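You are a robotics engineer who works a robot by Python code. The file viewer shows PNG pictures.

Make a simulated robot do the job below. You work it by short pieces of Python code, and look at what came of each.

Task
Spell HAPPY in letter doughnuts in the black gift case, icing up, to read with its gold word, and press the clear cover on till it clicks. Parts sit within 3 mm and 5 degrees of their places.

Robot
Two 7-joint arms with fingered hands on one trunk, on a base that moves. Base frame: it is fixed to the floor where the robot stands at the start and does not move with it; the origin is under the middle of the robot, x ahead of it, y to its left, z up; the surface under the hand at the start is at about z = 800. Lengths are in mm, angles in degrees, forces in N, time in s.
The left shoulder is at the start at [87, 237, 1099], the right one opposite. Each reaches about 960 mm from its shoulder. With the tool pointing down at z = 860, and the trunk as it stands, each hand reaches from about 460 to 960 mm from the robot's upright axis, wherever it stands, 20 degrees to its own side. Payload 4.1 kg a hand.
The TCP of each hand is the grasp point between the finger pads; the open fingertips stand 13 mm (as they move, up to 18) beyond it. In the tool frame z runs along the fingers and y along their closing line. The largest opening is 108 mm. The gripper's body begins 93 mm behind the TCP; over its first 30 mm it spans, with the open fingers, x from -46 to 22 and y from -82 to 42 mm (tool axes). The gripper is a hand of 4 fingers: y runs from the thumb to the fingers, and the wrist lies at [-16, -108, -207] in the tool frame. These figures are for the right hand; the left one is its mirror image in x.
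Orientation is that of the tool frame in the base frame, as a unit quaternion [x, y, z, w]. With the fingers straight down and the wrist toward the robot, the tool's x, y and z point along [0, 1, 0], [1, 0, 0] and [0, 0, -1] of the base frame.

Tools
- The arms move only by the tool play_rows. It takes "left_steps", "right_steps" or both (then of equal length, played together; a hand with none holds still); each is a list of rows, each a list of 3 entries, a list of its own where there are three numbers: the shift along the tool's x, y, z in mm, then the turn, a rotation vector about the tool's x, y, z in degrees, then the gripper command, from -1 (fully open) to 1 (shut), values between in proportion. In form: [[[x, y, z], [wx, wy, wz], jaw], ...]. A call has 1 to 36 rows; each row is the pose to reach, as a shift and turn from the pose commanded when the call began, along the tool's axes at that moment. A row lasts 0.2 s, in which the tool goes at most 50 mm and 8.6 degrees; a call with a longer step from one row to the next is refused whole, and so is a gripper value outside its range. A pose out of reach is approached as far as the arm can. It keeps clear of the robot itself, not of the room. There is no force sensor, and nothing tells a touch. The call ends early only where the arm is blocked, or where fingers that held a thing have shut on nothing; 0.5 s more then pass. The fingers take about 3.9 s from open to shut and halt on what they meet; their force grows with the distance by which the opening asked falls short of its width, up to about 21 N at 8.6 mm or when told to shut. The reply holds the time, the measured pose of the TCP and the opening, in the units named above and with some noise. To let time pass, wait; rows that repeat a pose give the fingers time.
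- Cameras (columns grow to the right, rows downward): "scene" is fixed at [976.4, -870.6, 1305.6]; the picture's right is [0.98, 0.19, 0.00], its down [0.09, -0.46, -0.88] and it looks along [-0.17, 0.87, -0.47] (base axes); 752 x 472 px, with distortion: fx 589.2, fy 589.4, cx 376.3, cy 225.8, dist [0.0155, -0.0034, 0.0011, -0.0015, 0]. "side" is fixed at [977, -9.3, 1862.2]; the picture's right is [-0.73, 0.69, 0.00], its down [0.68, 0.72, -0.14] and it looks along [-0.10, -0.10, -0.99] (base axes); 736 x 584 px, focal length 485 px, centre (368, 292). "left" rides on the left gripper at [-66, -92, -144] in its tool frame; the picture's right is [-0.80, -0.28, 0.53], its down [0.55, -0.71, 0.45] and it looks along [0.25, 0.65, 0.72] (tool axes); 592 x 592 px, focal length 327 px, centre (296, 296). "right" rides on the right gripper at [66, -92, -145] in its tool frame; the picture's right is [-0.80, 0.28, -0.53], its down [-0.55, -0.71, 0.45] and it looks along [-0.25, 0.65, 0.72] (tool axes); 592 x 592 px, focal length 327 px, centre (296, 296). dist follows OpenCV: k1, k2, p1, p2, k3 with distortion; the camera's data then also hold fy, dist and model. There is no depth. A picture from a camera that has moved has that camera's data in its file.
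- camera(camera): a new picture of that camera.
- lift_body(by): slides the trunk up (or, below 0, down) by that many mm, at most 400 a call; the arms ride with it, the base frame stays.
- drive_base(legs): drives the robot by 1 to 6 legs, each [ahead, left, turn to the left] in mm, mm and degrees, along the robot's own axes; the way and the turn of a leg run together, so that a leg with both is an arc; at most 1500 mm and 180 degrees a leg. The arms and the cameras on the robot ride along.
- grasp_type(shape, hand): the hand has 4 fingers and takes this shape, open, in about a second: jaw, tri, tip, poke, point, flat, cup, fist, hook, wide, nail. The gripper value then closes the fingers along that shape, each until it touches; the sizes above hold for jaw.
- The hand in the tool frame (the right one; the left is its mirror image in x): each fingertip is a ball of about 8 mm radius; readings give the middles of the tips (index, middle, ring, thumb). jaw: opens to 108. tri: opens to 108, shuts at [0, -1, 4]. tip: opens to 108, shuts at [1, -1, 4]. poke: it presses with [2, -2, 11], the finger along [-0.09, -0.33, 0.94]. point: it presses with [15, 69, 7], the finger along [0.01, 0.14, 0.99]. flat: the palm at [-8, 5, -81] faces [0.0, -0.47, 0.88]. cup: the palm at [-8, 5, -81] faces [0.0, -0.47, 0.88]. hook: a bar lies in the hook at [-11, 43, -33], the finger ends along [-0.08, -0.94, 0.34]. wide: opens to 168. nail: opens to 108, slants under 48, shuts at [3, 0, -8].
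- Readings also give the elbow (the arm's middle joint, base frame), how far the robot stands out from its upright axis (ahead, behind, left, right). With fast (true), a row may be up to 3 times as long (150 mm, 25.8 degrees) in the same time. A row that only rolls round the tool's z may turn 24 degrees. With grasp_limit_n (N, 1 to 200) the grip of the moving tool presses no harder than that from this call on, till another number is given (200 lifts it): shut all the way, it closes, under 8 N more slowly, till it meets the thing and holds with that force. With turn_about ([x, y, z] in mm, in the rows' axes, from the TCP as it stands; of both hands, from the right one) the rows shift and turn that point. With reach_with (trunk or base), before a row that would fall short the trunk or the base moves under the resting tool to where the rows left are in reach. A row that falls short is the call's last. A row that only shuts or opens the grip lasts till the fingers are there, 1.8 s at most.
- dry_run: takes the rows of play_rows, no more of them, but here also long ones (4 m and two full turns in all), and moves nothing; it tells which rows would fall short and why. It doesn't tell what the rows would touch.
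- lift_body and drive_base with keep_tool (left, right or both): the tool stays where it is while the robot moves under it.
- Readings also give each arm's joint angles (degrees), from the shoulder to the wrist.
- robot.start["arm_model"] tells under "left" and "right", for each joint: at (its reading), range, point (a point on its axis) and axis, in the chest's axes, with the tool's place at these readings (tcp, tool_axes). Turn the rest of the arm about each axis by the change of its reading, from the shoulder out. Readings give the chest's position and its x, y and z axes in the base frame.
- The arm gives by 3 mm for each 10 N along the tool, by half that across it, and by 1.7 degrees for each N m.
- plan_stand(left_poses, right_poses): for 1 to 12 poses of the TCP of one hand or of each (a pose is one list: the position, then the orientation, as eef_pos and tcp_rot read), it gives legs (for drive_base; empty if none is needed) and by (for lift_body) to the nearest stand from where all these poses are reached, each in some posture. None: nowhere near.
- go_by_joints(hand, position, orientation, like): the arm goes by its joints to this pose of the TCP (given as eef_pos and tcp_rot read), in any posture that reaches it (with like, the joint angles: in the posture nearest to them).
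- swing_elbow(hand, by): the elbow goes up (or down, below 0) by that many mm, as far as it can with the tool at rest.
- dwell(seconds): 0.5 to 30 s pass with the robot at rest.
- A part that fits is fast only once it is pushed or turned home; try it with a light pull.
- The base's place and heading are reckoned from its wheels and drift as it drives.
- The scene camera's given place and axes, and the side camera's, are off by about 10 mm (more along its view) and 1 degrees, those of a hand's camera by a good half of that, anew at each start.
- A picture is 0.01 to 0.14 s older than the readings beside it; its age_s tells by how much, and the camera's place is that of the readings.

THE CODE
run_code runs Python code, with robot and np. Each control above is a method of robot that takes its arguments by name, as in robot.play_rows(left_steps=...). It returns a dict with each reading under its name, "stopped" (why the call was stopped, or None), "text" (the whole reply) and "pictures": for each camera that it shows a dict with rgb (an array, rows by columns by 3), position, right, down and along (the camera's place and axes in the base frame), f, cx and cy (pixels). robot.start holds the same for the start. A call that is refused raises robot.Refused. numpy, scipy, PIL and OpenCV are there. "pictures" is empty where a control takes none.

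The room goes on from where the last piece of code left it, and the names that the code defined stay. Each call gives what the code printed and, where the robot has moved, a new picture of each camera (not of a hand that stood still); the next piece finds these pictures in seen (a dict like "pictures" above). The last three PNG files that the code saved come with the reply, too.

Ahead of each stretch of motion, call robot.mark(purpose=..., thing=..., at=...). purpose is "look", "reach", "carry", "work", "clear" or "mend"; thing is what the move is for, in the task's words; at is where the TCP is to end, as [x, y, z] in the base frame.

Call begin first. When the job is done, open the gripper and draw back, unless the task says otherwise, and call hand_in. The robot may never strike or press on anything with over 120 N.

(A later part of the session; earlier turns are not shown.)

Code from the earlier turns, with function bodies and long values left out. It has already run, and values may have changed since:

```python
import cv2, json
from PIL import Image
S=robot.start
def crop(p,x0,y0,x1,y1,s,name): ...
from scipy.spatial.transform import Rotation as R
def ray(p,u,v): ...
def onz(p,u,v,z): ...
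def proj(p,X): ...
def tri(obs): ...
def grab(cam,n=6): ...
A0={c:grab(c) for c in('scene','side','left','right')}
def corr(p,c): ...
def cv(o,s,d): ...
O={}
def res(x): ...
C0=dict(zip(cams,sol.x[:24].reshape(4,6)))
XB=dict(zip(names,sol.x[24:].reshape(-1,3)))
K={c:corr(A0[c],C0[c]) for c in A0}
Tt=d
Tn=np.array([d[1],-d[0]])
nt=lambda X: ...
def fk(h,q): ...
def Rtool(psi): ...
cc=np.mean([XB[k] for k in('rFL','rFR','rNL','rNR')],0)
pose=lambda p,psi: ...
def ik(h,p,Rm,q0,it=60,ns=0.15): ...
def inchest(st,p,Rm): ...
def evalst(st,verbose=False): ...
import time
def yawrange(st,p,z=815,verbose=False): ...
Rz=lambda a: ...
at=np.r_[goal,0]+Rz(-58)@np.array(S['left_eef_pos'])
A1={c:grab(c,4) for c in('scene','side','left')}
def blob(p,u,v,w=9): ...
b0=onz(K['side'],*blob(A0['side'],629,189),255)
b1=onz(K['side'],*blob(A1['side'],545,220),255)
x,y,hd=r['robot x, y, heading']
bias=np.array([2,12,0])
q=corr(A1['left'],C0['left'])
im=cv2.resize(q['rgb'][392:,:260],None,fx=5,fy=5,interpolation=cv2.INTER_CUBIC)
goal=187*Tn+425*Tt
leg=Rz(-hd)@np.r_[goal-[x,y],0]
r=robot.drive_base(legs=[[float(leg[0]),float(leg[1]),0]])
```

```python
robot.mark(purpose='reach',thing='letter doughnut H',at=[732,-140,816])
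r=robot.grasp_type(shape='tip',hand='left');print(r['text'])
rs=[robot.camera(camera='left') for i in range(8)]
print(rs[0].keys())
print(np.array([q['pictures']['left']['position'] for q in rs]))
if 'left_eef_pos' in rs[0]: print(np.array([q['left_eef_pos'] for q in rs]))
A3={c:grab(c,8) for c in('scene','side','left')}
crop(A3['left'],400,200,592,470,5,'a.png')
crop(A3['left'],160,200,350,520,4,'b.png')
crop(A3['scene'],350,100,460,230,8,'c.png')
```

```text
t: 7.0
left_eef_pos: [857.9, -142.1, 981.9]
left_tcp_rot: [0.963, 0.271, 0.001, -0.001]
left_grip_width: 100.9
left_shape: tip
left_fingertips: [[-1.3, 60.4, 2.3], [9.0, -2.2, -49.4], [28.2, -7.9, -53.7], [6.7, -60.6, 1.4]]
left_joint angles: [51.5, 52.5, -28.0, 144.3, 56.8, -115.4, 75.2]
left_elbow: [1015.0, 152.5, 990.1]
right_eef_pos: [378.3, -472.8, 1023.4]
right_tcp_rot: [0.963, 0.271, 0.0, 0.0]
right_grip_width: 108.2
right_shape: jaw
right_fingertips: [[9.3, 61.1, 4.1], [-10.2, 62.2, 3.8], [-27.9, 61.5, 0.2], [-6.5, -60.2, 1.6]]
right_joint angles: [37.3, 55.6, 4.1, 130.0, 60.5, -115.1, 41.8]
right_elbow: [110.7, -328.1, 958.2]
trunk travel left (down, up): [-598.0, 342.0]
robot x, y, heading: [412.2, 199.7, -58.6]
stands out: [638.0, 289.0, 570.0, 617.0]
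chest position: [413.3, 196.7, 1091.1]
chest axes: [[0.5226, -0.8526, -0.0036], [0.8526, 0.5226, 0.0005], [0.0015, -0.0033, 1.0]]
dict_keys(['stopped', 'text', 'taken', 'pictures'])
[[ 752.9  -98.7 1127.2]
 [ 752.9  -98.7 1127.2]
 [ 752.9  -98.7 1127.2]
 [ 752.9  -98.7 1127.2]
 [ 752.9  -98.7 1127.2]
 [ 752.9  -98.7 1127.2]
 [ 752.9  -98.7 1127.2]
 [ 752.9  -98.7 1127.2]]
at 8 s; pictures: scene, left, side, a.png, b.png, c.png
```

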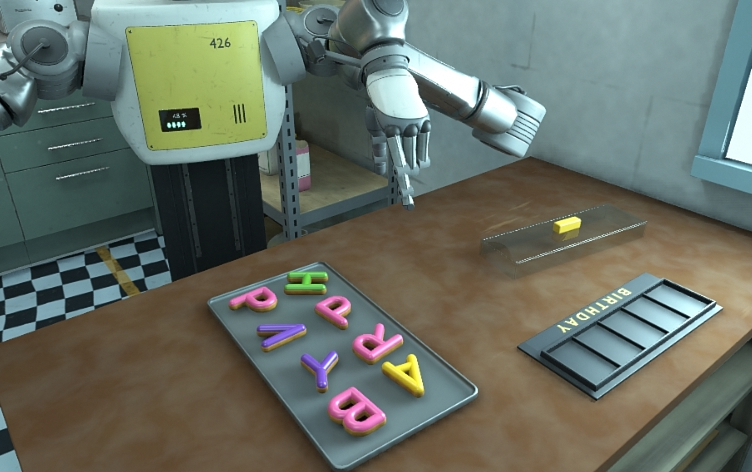

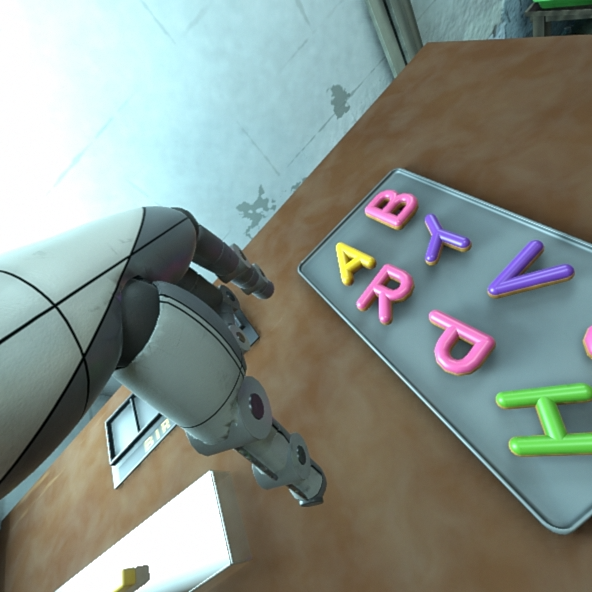

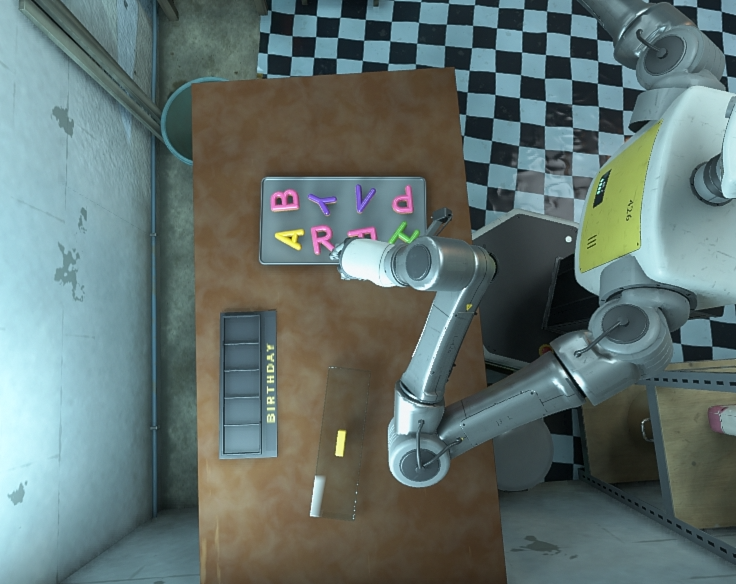

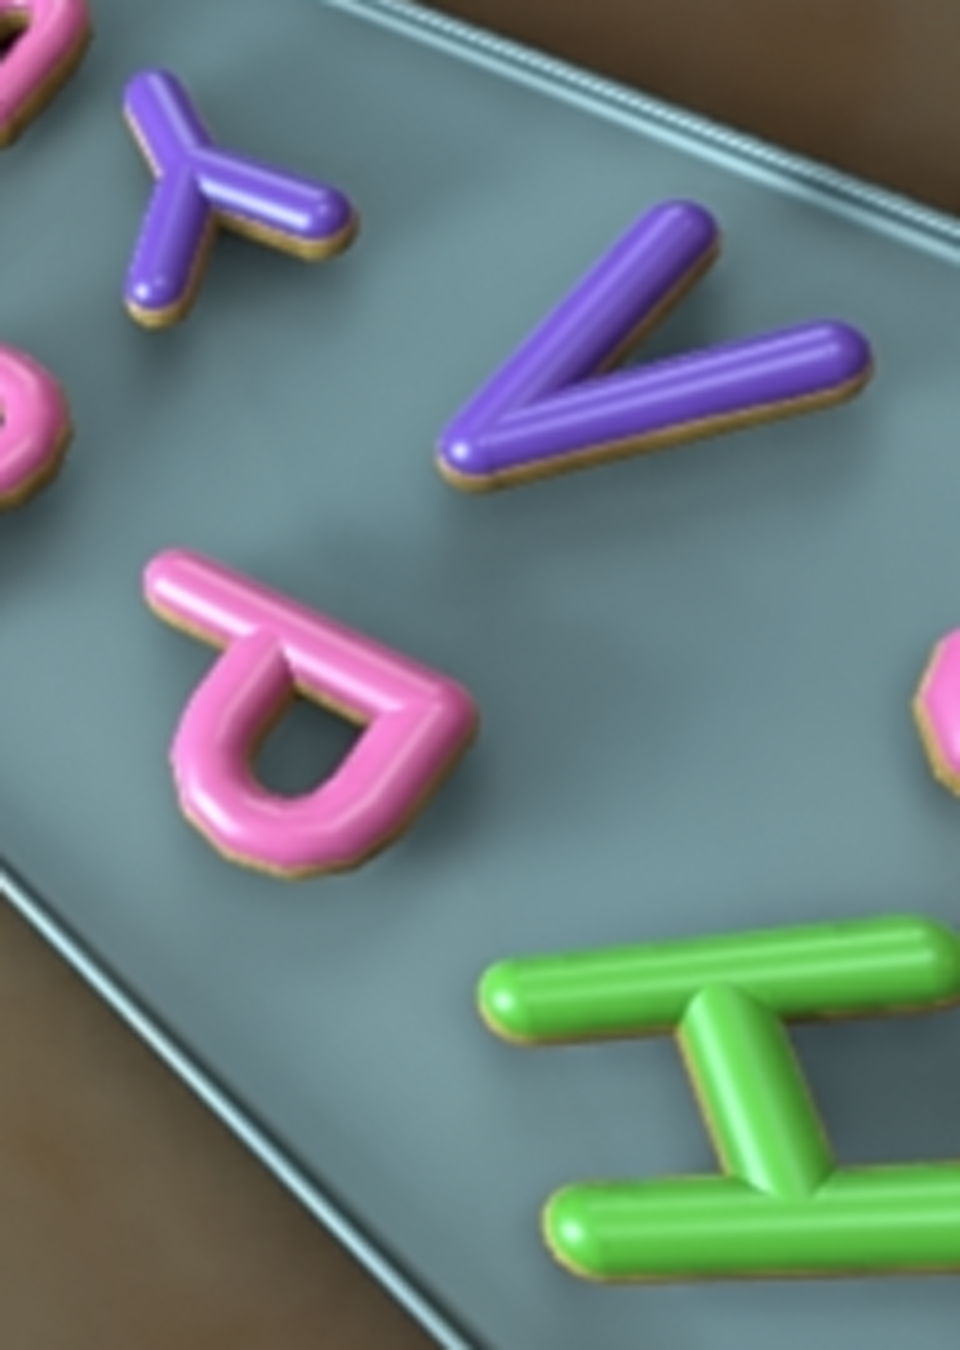

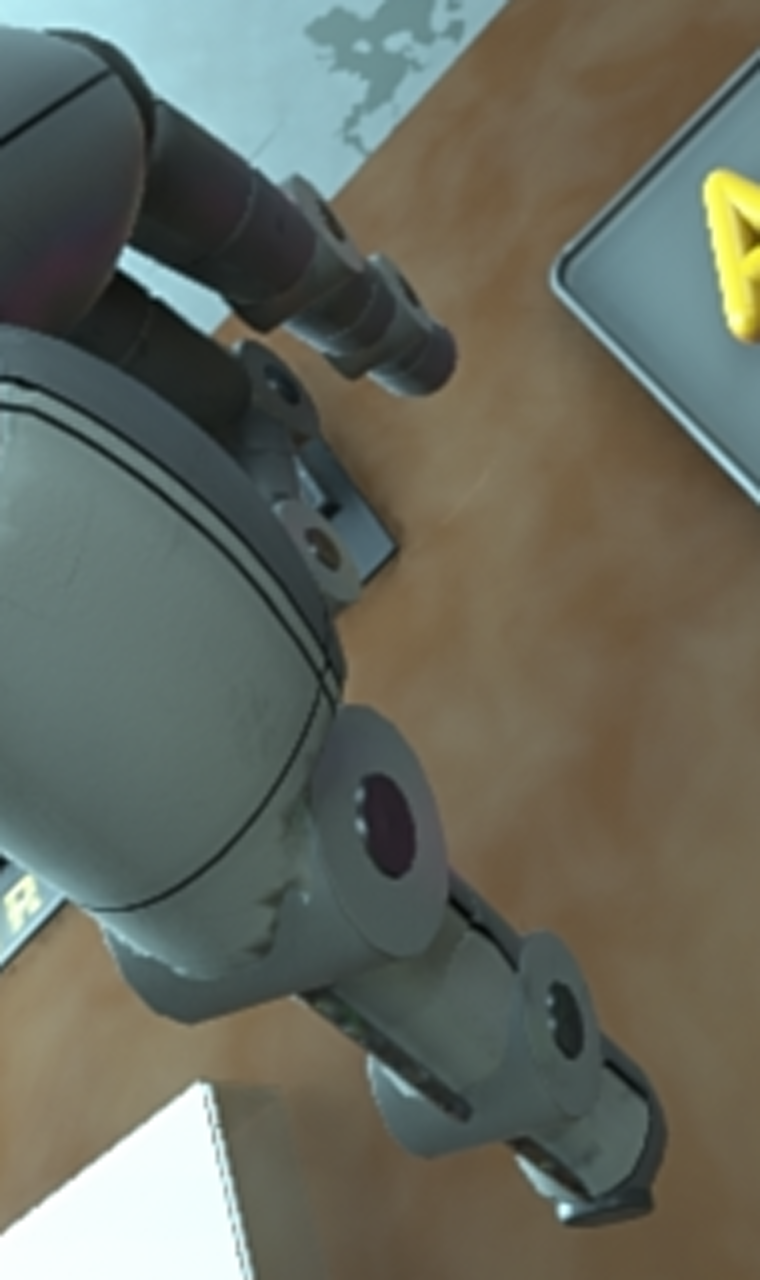

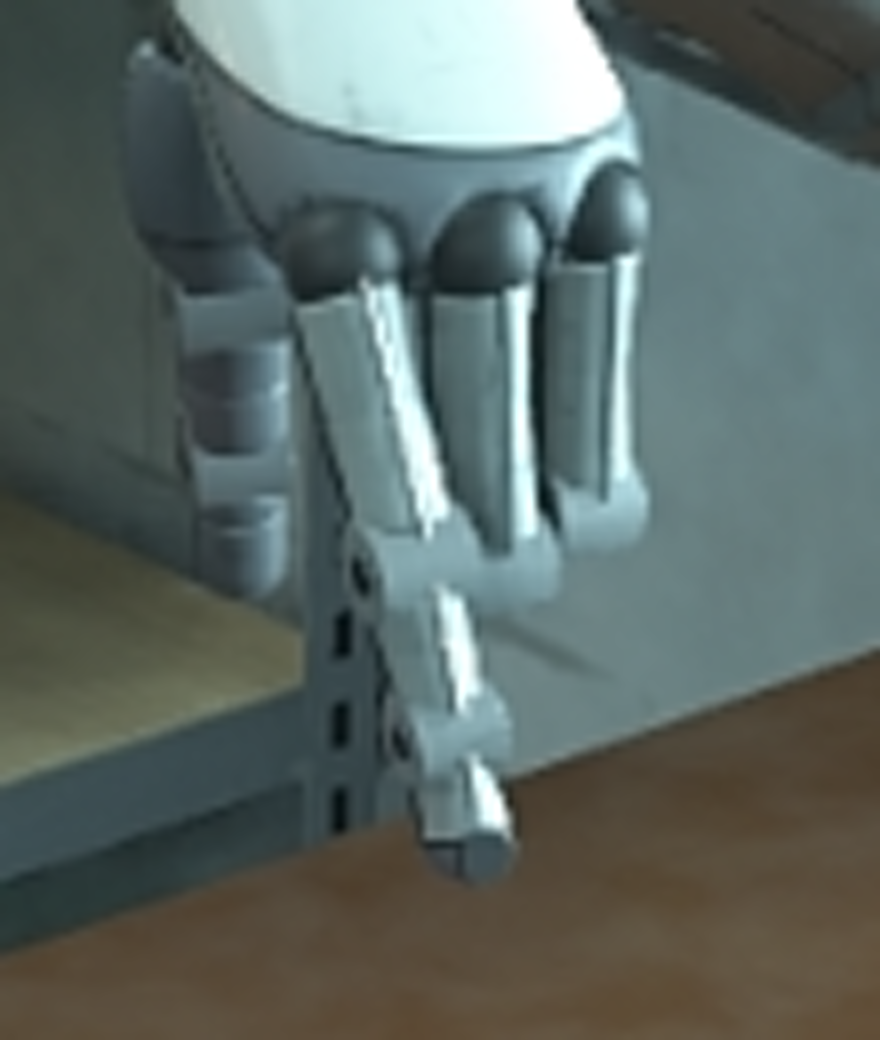

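```python
from scipy.ndimage import map_coordinates, gaussian_filter
PR={};PV={};VW={}
def setp(n,v,s):
    PV[n]=np.array(v,float);PR[n]=(np.array(v,float),np.broadcast_to(np.array(s,float),np.shape(v)).copy())
def planar(p,o):
    q=dict(p);M=Rz(o[2]);c=np.array([400.,200,0])
    q['position']=M@(p['position']-c)+c+[o[0],o[1],0]
    for k in('right','down','along'): q[k]=M@p[k]
    return q
def camof(vn,P):
    v=VW[vn]
    if v['kind'] in('scene','side'): return planar(corr(v['pic'],P[v['kind']]),P['odo'])
    if v['kind']=='left': return corr(corr(v['pic'],P['v'+vn]),P['he'])
    return corr(v['pic'],P['v'+vn])
def campars(vn):
    k=VW[vn]['kind']
    return [k,'odo'] if k in('scene','side') else (['v'+vn,'he'] if k=='left' else ['v'+vn])
def addview(vn,pic,kind,objs,mask=None,init=None):
    VW[vn]=dict(pic=pic,kind=kind,objs=objs,mask=mask)
    if kind=='left': setp('v'+vn,np.zeros(6),[.7,.7,.7,.13,.13,.13])
    if kind=='free': setp('v'+vn,np.zeros(6) if init is None else init,[30,30,30,3,3,3])
# shape: W,Hh,ri,rd,hd(dough top),hi(icing axis), WA, Abar, WY, Yj, WP, Pxb, Pyb, Hbar
def skel(L,s):
    W,H=s[0],s[1]
    if L=='H': g=[[(-W,-H),(-W,H)],[(W,-H),(W,H)],[(-W,s[13]),(W,s[13])]]
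    if L=='A':
        W=s[6];w=W*(H-s[7])/(2*H);g=[[(-W,-H),(0,H)],[(W,-H),(0,H)],[(-w,s[7]),(w,s[7])]]
    if L=='V': W=s[6];g=[[(-W,H),(0,-H)],[(W,H),(0,-H)]]
    if L=='Y': W=s[8];g=[[(0,-H),(0,s[9])],[(-W,H),(0,s[9])],[(W,H),(0,s[9])]]
    if L=='P':
        W,xb,yb=s[10:13];pts=[(-W,-H),(-W,H)]+[(xb+(W-xb)*np.sin(a),(H+yb)/2+(H-yb)/2*np.cos(a)) for a in np.linspace(0,np.pi,7)]+[(-W,yb)]
        g=list(zip(pts[:-1],pts[1:]))
    return np.array(g,float)
def segd(Q,g):
    a=g[:,0];d=g[:,1]-a;w=Q[...,None,:]-a
    t=np.clip((w*d).sum(-1)/(d*d).sum(-1),0,1)
    return np.sqrt(((w-t[...,None]*d)**2).sum(-1).min(-1))
def norm_uv(p,uv):
    if 'dist' in p:
        Km=np.array([[p['f'],0,p['cx']],[0,p['fy'],p['cy']],[0,0,1.]])
        return cv2.undistortPoints(np.array(uv,float).reshape(-1,1,2),Km,np.array(p['dist'],float))[:,0]
    return (np.array(uv,float)-[p['cx'],p['cy']])/p['f']
def lpose(on,P):
    v=P[on]
    if len(v)==3: return np.array([v[0],v[1],P['ztray'][0] if not on.endswith('c') else P['case'][3]+P['cdim'][10]]),Rz(v[2]-90)
    return v[[0,1,3]],Rz(v[2]-90)@R.from_rotvec(np.radians([v[4],v[5],0])).as_matrix()
def lsd(q,xy,on,P,part):
    s=P['shape'];t,M=lpose(on,P)
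    D=(xy[:,:1]*q['right']+xy[:,1:]*q['down']+q['along'])@M;o=(q['position']-t)@M
    if part=='i':
        a=np.linspace(np.arcsin(np.clip((s[4]-s[5])/s[2],-.9,.9)),1.35,9);zs=s[5]+s[2]*np.sin(a);rr=s[2]*np.cos(a)
    else: zs=np.linspace(0,s[4],5);rr=np.full(5,s[3])
    Q=o[:2]+D[:,None,:2]*((zs-o[2])[None,:]/D[:,2:3])[...,None]
    return (segd(Q,skel(on[0],s))-rr).min(1)
def chan(im,L,part):
    r,g,b=[im[...,i].astype(float) for i in range(3)]
    if part=='d': return np.clip(r-b,-60,45)*1.5
    if L in'PYV': return (r+b)/2-g
    if L=='H': return g-(r+b)/2
    return np.clip(g-b,45,255)
def edge_search(ch,uv,n,w,thr):
    ts=np.arange(-w-.5,w+.51,.25);pts=uv[:,None,:]+ts[None,:,None]*n[:,None,:]
    pr=map_coordinates(ch,[pts[...,1]-.5,pts[...,0]-.5],order=1,mode='nearest')
    gr=pr[:,:-4]-pr[:,4:];tt=ts[2:-2];k=gr.argmax(1);mx=gr.max(1)
    wt=np.clip(gr-.5*mx[:,None],0,None)*(np.abs(tt[None]-tt[k][:,None])<1.3)
    t=(wt*tt).sum(1)/(wt.sum(1)+1e-9)
    return uv+t[:,None]*n,(mx>thr)&(k>0)&(k<len(tt)-1)
def okmask(v,uv):
    h,w=v['pic']['rgb'].shape[:2];ok=(uv[:,0]>3)&(uv[:,1]>3)&(uv[:,0]<w-3)&(uv[:,1]<h-3)
    if v['mask'] is not None: ok&=~v['mask'][np.clip(uv[:,1].astype(int),0,h-1),np.clip(uv[:,0].astype(int),0,w-1)]
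    return ok
def lcontour(q,on,P,part):
    t,M=lpose(on,P);B=t+np.array([[x,y,z] for x in(-28,28) for y in(-36,36) for z in(0,20)])@M.T
    if ((B-q['position'])@q['along']).min()<40: return None
    b=proj(q,B);h,w=q['rgb'].shape[:2]
    x0,y0=np.maximum(np.floor(b.min(0)),0);x1,y1=np.minimum(np.ceil(b.max(0)),[w,h])
    if x1-x0<4 or y1-y0<4: return None
    st=max(1,(x1-x0+y1-y0)/170)
    U,V=np.meshgrid(np.arange(x0,x1,st),np.arange(y0,y1,st));f=lambda uv:lsd(q,norm_uv(q,uv),on,P,part)
    m=(f(np.c_[U.ravel(),V.ravel()])<0).reshape(U.shape).astype(np.uint8)
    cs,_=cv2.findContours(m,cv2.RETR_LIST,cv2.CHAIN_APPROX_NONE)
    if not cs: return None
    uv=np.vstack([c[:,0] for c in cs])*st+[x0,y0]
    for i in range(3):
        d=f(uv);g=np.c_[f(uv+[.05,0])-d,f(uv+[0,.05])-d]/.05;gn=np.linalg.norm(g,axis=1)+1e-9
        uv=uv-np.clip(d/gn,-st,st)[:,None]*g/gn[:,None]
    k=np.abs(f(uv))/gn<.1
    return uv[k],(g/gn[:,None])[k],gn[k]
def letter_factors(vn,on,w):
    v=VW[vn];q=camof(vn,PV);out=[]
    for part in'id':
        c=lcontour(q,on,PV,part)
        if c is None or len(c[0])==0: continue
        uv,n,gn=c;ok=okmask(v,uv)
        if part=='d': ok&=lsd(q,norm_uv(q,uv),on,PV,'i')/gn>2.0
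        e,k=edge_search(gaussian_filter(chan(q['rgb'],on[0],part),.5),uv,n,w,10);ok&=k
        if ok.sum()<4: continue
        xy=norm_uv(q,e[ok]);sc=gn[ok]*(1.0 if part=='i' else 1.6)
        out.append((lambda P,xy=xy,sc=sc,part=part:lsd(camof(vn,P),xy,on,P,part)/sc,campars(vn)+[on,'shape']+(['case','cdim'] if on.endswith('c') else ['ztray']),(vn,on,part)))
    return out
# case: x,y,ang,zplate ; cdim: half len, half wid, wall, rim h, div h, div t, plate half len, plate far, plate near, plate thick, floor offset
def case_edges(P):
    Lx,Ly,wt,rh,dh,dt,Px,Pf,Pn,pt,fo=P['cdim'];E=[]
    def face(a,b,z0,z1,n):
        E.append((*a,z1,*b,z1,*n,0,-1));E.append((*a,z0,*b,z0,*n,0,1))
    for s in(-1,1):
        face((s*Lx,-Ly),(s*Lx,Ly),0,rh,(s,0));face((-Lx,s*Ly),(Lx,s*Ly),0,rh,(0,s))
        face((s*(Lx-wt),-Ly+wt),(s*(Lx-wt),Ly-wt),fo,rh,(-s,0));face((-Lx+wt,s*(Ly-wt)),(Lx-wt,s*(Ly-wt)),fo,rh,(0,-s))
        E.append((s*Px,-Pn,0,s*Px,Pf,0,s,0,0,0))
        pitch=(2*(Lx-wt)+dt)/5
        for i in(-1.5,-.5,.5,1.5): face((i*pitch+s*dt/2,-Ly+wt),(i*pitch+s*dt/2,Ly-wt),fo,dh,(s,0))
    E.append((-Px,Pf,0,Px,Pf,0,0,1,0,0));E.append((-Px,-Pn,0,Px,-Pn,0,0,-1,0,0))
    E=np.array(E);c=P['case'];M=Rz(c[2]-90);t=c[[0,1,3]]
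    return E[:,:3]@M.T+t,E[:,3:6]@M.T+t,E[:,6:9]@M.T,E[:,9]
def case_samples(vn):
    v=VW[vn];q=camof(vn,PV);a,b,nn,sg=case_edges(PV);I=[];T=[]
    for i in range(len(a)):
        L=np.linalg.norm(b[i]-a[i]);ts=np.linspace(7/L,1-7/L,int(L/5));I+=[i]*len(ts);T+=list(ts)
    I=np.array(I);T=np.array(T);X=a[I]+(b-a)[I]*T[:,None]
    ok=((X-q['position'])@q['along']>40)&((((q['position']-X)*nn[I]).sum(1)>0)|(sg[I]==0))
    I,T,X=I[ok],T[ok],X[ok]
    uv=proj(q,X);d=proj(q,X+(b-a)[I]*.001)-uv;d/=np.linalg.norm(d,axis=1)[:,None];n=np.c_[-d[:,1],d[:,0]]
    dk=np.where((sg[I]==0)[:,None],nn[I],sg[I][:,None]*np.array([0,0,1.]))
    s=((proj(q,X+dk)-uv)*n).sum(1);n*=np.sign(s)[:,None]
    ok=okmask(v,uv)&(np.abs(s)>.28)
    for on in v['objs']:
        if on!='case' and (on.endswith('c') or len(PV[on])==6):
            xy=norm_uv(q,uv);ok&=(lsd(q,xy,on,PV,'d')>2.5)&(lsd(q,xy,on,PV,'i')>2.5)
    return q,I[ok],T[ok],uv[ok],n[ok]
def case_factors(vn,w):
    q,I,T,uv,n=case_samples(vn)
    if len(I)<5: return []
    e,ok=edge_search(gaussian_filter(q['rgb'][...,1:].astype(float).mean(-1),.5),uv,n,w,7)
    I,T,e,n=I[ok],T[ok],e[ok],n[ok]
    if len(I)<5: return []
    def f(P):
        a,b,_,_=case_edges(P);return ((proj(camof(vn,P),a[I]+(b-a)[I]*T[:,None])-e)*n).sum(1)
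    return [(f,campars(vn)+['case','cdim'],(vn,'case',''))]
def solve(F,free=None,it=3,hub=.6):
    used=[k for k in PV if any(k in f[1] for f in F) and (free is None or k in free)]
    ix={};n=0
    for k in used: ix[k]=slice(n,n+len(PV[k]));n+=len(PV[k])
    for _ in range(it):
        Hs=np.zeros((n,n));g=np.zeros(n)
        for k in used:
            i=np.arange(n)[ix[k]];Hs[i,i]+=1/PR[k][1]**2;g[i]+=(PV[k]-PR[k][0])/PR[k][1]**2
        for f,ps,_n in F:
            ps=[k for k in ps if k in ix]
            if not ps: continue
            r0=f(PV);cols=[];J=[]
            for k in ps:
                for j in range(len(PV[k])):
                    P=dict(PV);P[k]=PV[k].copy();P[k][j]+=1e-3;J.append((f(P)-r0)/1e-3);cols.append(ix[k].start+j)
            J=np.array(J).T;w=1/(1+(r0/hub)**2)
            Hs[np.ix_(cols,cols)]+=J.T@(J*w[:,None]);g[cols]+=J.T@(w*r0)
        dx=-np.linalg.solve(Hs,g)
        for k in used: PV[k]=PV[k]+dx[ix[k]]
    sd=np.sqrt(np.diag(np.linalg.inv(Hs)));return {k:sd[ix[k]] for k in used}
def factors(vns,w):
    F=[]
    for vn in vns:
        for on in VW[vn]['objs']: F+=case_factors(vn,w) if on=='case' else letter_factors(vn,on,w)
    return F
EXTRA=[]
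def fit(vns=None,free=None,ws=(4,2.5,2),rep=True):
    for w in ws:
        F=factors(vns or list(VW),w);sd=solve(F+EXTRA,free,it=3,hub=w/3.5)
    if rep: print(' '.join(f'{a}/{b}{c}:{len(f(PV))}:{np.median(np.abs(f(PV))):.2f}' for f,_,(a,b,c) in F if c!='d'))
    return sd
def overlay(vn,box,s,name,gam=1):
    q=camof(vn,PV);x0,y0,x1,y1=box;im=cv2.resize(q['rgb'][y0:y1,x0:x1],None,fx=s,fy=s,interpolation=cv2.INTER_CUBIC)
    im=(255*(im/255.)**gam).astype(np.uint8)
    for on in VW[vn]['objs']:
        if on=='case': L=[(case_samples(vn)[3],(255,60,0))]
        else: L=[(c[0],col) for c,col in((lcontour(q,on,PV,'i'),(255,255,255)),(lcontour(q,on,PV,'d'),(255,0,0))) if c is not None]
        for uv,col in L:
            for u,v in uv: cv2.circle(im,(int((u-x0)*s),int((v-y0)*s)),1,col,-1)
    if name: Image.fromarray(im).save(name)
    return im
setp('scene',np.zeros(6),[6,6,10,.6,.6,.6]);PV['scene']=C0['scene'].copy()
setp('side',np.zeros(6),[6,6,10,.6,.6,.6]);PV['side']=C0['side'].copy()
setp('he',np.zeros(6),[3.5,3.5,6,.4,.4,.4]);setp('odo',np.zeros(3),[10,10,1.2])
setp('shape',[17,25,5.8,6.3,12,12,17,-10,17,0,17,3,-3,0],[3,3,1,1,3,3,3,3,3,3,3,3,3,1]);setp('ztray',[800],[10])
for k,v in dict(H=[731.6,-140.3,-169.6],A=[913.6,-317,-54.2],P1=[795,-201,147],P2=[673.5,-204.7,53.5],Y=[806.7,-329,109.6]).items(): setp(k,v,[50,50,20])
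setp('case',[cc[0],cc[1],-42.1,800],[50,50,10,10]);setp('cdim',[145.5,40,3,9,5,2,154,48.5,73,2,0],[3,3,1,2,2,1,3,3,3,1,.3])
LT=['H','A','P1','P2','Y']
addview('sc0',A0['scene'],'scene',LT+['case']);addview('si0',A0['side'],'side',LT+['case'])
addview('r0',A0['right'],'free',LT+['case'],init=C0['right'])
t0=time.time()
fit(free=LT,ws=(5,3),rep=False)
sd=fit(ws=(2.5,2,2));print(time.time()-t0)
for k in sd: print(k,PV[k],sd[k])
overlay('sc0',(220,260,440,410),6,'a.png');overlay('sc0',(510,265,730,405),6,'b.png')
HM=np.zeros((592,592),np.uint8)
cv2.fillPoly(HM,[np.array([(0,240),(140,200),(190,203),(245,240),(280,285),(270,305),(245,310),(255,370),(275,400),(280,420),(305,435),(332,480),(325,510),(295,510),(280,490),(255,490),(230,455),(195,458),(170,425),(118,385),(60,450),(0,505)])],1);HM=HM>0
addview('l3',A3['left'],'left',LT+['case'],HM);overlay('l3',(0,150,592,592),2,'c.png')
```

```text
sc0/Hi:161:0.11 sc0/Ai:123:0.23 sc0/P1i:121:0.17 sc0/P2i:130:0.10 sc0/Yi:109:0.14 sc0/case:537:0.14 si0/Hi:108:0.07 si0/Ai:85:0.17 si0/P1i:105:0.11 si0/P2i:106:0.13 si0/Yi:78:0.11 si0/case:99:0.18 r0/Hi:176:0.20 r0/Ai:95:0.47 r0/P1i:147:0.19 r0/P2i:206:0.24 r0/Yi:91:0.12 r0/case:476:0.16
4.60318922996521
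scene [ 2.93  1.69 -2.43  0.54 -0.1  -0.12] [5.12 4.46 6.98 0.09 0.32 0.17]
side [ 3.66 -0.52  7.98 -0.12 -0.18  0.75] [5.3  5.2  6.94 0.28 0.31 0.34]
odo [-0.33  2.29  0.02] [8.88 8.84 0.78]
shape [ 16.97  24.67   5.96   6.33   7.74   7.45  16.21 -12.65  17.17  -0.86  16.99   2.48  -3.09   0.15] [0.15 0.22 0.09 0.2  0.34 0.36 0.25 0.46 0.28 0.65 0.17 0.81 0.23 0.29]
ztray [807.98] [5.17]
H [ 731.5  -148.29 -169.25] [10.22 10.41  0.85]
A [ 913.89 -324.63  -54.4 ] [10.92 11.27  0.92]
P1 [ 799.36 -208.85  146.08] [10.37 10.65  0.94]
P2 [ 674.57 -213.11   51.32] [10.51 10.18  0.86]
Y [ 807.44 -335.94  109.5 ] [11.   10.65  0.86]
case [1202.33 -160.86  -41.91  802.87] [10.49 13.69  0.8   5.2 ]
cdim [144.52  39.85   2.36   8.86   5.69   0.39 152.99  48.09  72.03   2.     0.52] [1.11 0.37 0.48 0.24 0.31 0.62 1.16 0.44 0.6  1.   0.22]
vr0 [  8.28  -0.65 -10.7    0.31   0.39  -0.37] [9.22 9.76 8.45 0.45 0.36 0.57]
at 8 s; pictures: a.png, b.png, c.png
```

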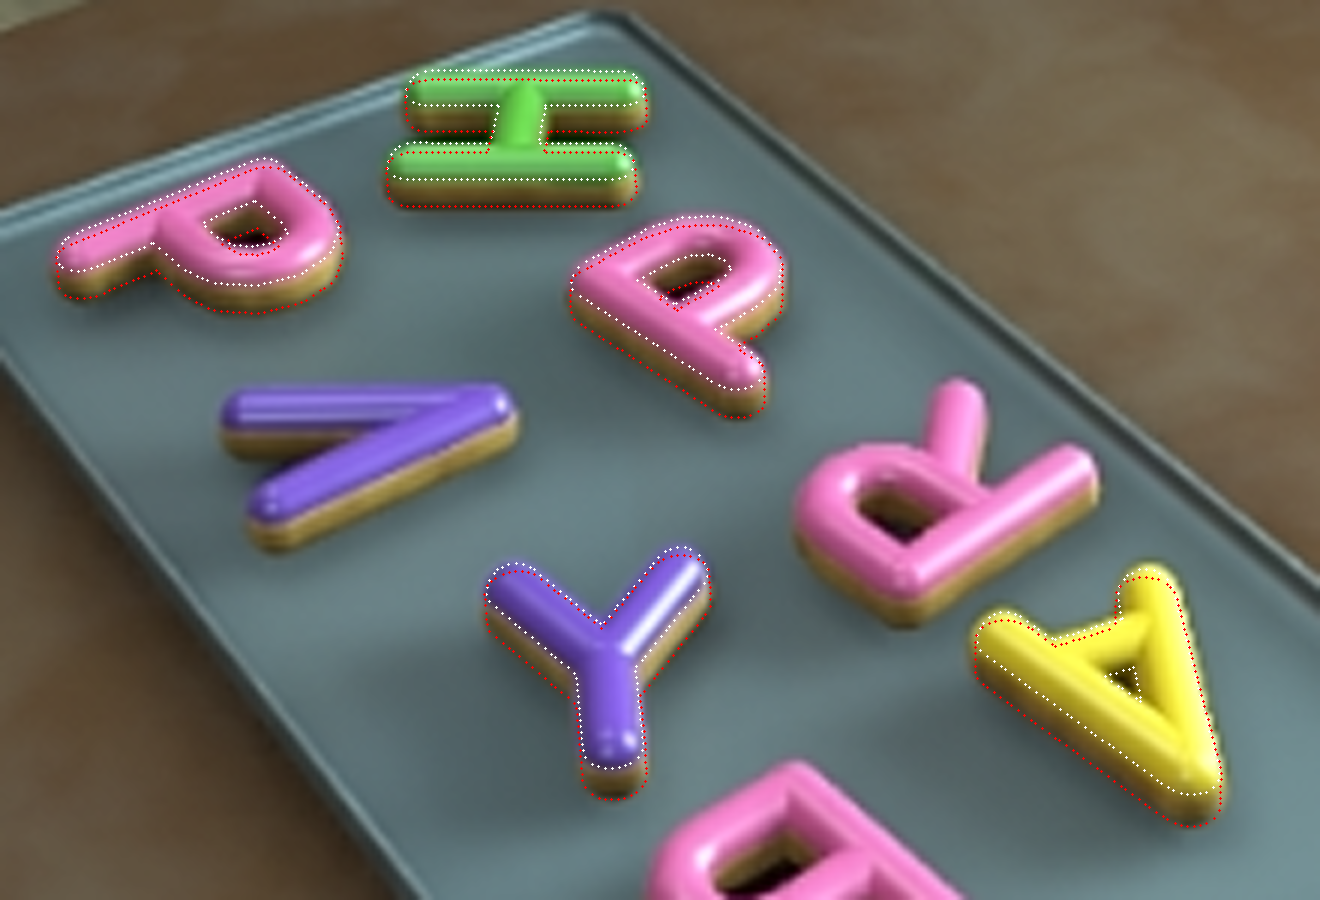

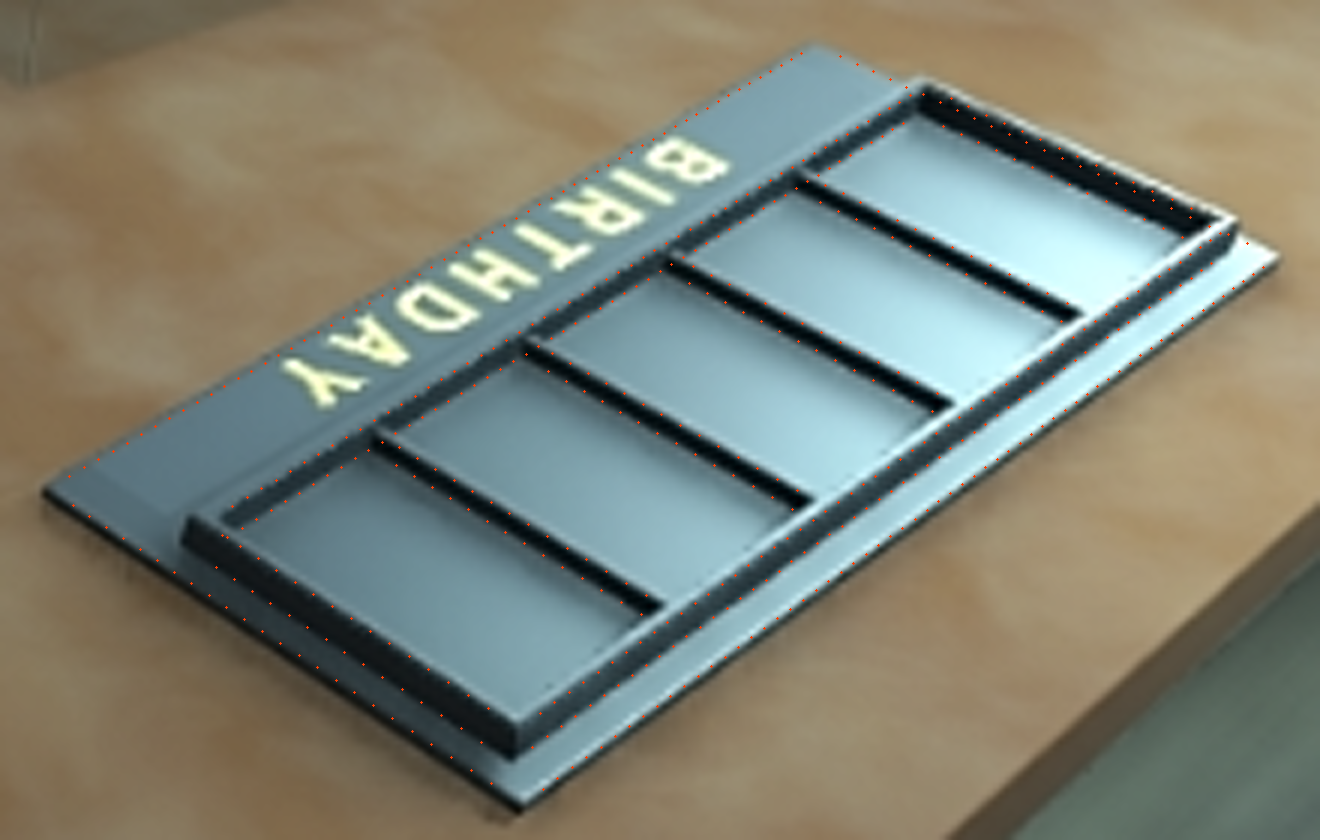

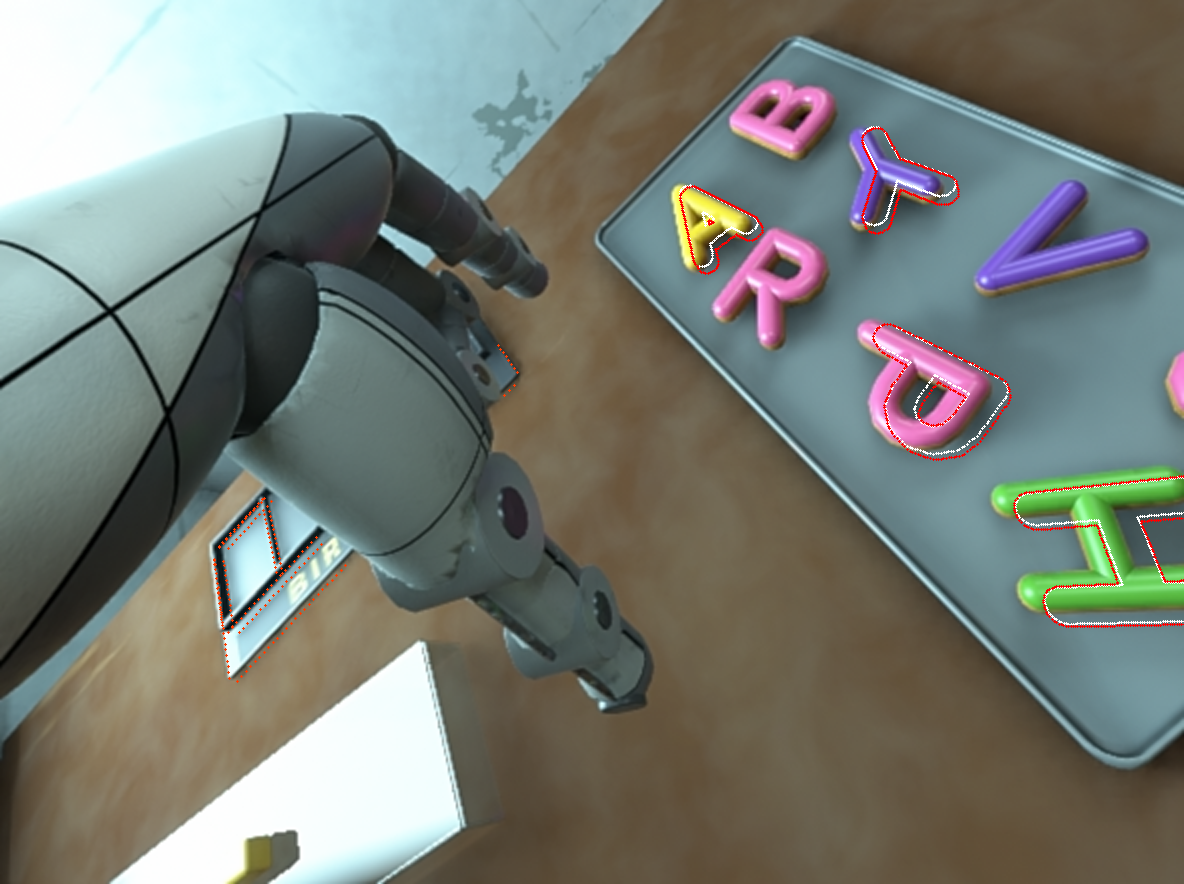

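```python
def cpt(k,P):
    Lx,Ly,wt,rh,dh,dt,Px,Pf,Pn,pt,fo=P['cdim'];sx=1 if k[2]=='R' else -1
    v=[sx*Lx,Ly if k[1]=='F' else -Ly,rh] if k[0]=='r' else [sx*Px,Pf if k[1]=='F' else -Pn,0]
    return P['case'][[0,1,3]]+Rz(P['case'][2]-90)@v
def mpt(k,P):
    if isinstance(k,str): return cpt(k,P)
    t,M=lpose(k[0],P);return t+M@[k[1],k[2],P['shape'][5]+2]
def ptfac(vn,d,sig):
    ks=list(d);uv=np.array([d[k] for k in ks])
    return (lambda P:((proj(camof(vn,P),[mpt(k,P) for k in ks])-uv)/sig).ravel(),campars(vn)+['case','cdim','ztray']+list({k[0] for k in ks if not isinstance(k,str)}),(vn,'pts',''))
sel=lambda d:{k:v for k,v in d.items() if k[0] in 'br'}
EXTRA=[ptfac('sc0',sel(O['scene']),.5),ptfac('si0',sel(O['side']),.5),ptfac('r0',sel(O['right']),.6),(lambda P:np.array([(P['ztray'][0]-P['case'][3])/3]),['ztray','case'],('z','',''))]
tmp=ptfac('l3',{('H',-17,-25):(400+515/5,200+995/5),('H',17,-25):(400+590/5,200+1225/5),('Y',0,-25):(400+152/5,200+97/5),('P1',-17,-25):(400+175/5,200+580/5),('A',0,25):(341.5,248),'bNL':(115,488.5),'bFL':(104.5,422.5),'bNR':(259.7,336.7)},2)
PR['cdim'][1][5]=.3
F=[f for f in factors(['sc0','si0','r0'],2) if f[2][1]!='case']
PV['cdim']=PR['cdim'][0].copy()
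solve(F+EXTRA+[tmp],it=6,hub=10)
print(tmp[0](PV),PV['cdim'],PV['case'],PV['ztray'])
sd=fit(ws=(3,2,2))
for k in sd: print(k,PV[k],sd[k])
overlay('l3',(400,200,592,470),5,'a.png');overlay('sc0',(510,265,730,405),6,'b.png');overlay('r0',(180,25,300,160),9,'c.png')
```

```text
[ 0.25  0.05 -0.18  0.38 -0.19 -0.17  0.19 -0.24 -0.57 -0.62 -0.14  0.25  0.94  0.15 -0.22 -0.09] [143.85  39.69   3.     8.5    5.     2.   152.13  48.45  71.7    2.     0.  ] [1201.75 -165.11  -41.91  805.01] [809.47]
sc0/Hi:161:0.12 sc0/Ai:122:0.28 sc0/P1i:122:0.16 sc0/P2i:130:0.09 sc0/Yi:109:0.14 sc0/case:535:0.15 si0/Hi:109:0.09 si0/Ai:85:0.15 si0/P1i:105:0.09 si0/P2i:106:0.11 si0/Yi:77:0.14 si0/case:98:0.25 r0/Hi:177:0.25 r0/Ai:95:0.57 r0/P1i:146:0.20 r0/P2i:206:0.21 r0/Yi:90:0.11 r0/case:477:0.18 l3/Hi:314:0.11 l3/Ai:125:0.19 l3/P1i:201:0.23 l3/P2i:27:0.15 l3/Yi:150:0.15 l3/case:165:0.26
scene [ 3.36  1.83 -0.48  0.54 -0.09 -0.11] [4.96 3.78 6.42 0.08 0.29 0.15]
side [ 1.46 -0.65 10.43 -0.11 -0.14  0.78] [4.91 4.92 6.37 0.26 0.22 0.31]
he [ 0.5   0.32 -2.43  0.22 -0.05 -0.15] [3.19 3.24 4.19 0.25 0.22 0.28]
odo [ 4.53 -0.63  0.01] [6.29 6.45 0.45]
shape [ 16.9   24.6    6.07   6.46   7.63   7.11  16.21 -12.39  16.92  -0.56  16.87   2.68  -3.16   0.17] [0.13 0.2  0.06 0.13 0.28 0.29 0.2  0.36 0.2  0.48 0.14 0.48 0.17 0.16]
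ztray [808.82] [3.98]
H [ 737.54 -152.23 -169.24] [3.94 3.71 0.4 ]
A [ 919.17 -327.78  -54.68] [4.32 4.18 0.51]
P1 [ 804.97 -212.52  146.1 ] [3.99 3.78 0.49]
P2 [ 680.62 -216.64   51.32] [4.06 3.76 0.51]
Y [ 813.02 -339.35  109.39] [4.24 4.04 0.44]
case [1206.4  -165.38  -41.96  804.19] [5.03 4.91 0.39 4.02]
cdim [143.92  39.87   2.79   8.8    5.77   1.7  152.81  48.05  71.93   2.     0.65] [1.06 0.32 0.32 0.2  0.26 0.28 1.12 0.4  0.56 1.   0.19]
vr0 [11.67 -3.46 -5.46  0.28  0.5  -0.34] [4.04 3.92 4.65 0.21 0.19 0.28]
vl3 [ 0.02  0.01 -0.03  0.02 -0.01 -0.02] [0.7  0.7  0.7  0.13 0.13 0.13]
at 8 s; pictures: a.png, b.png, c.png
```

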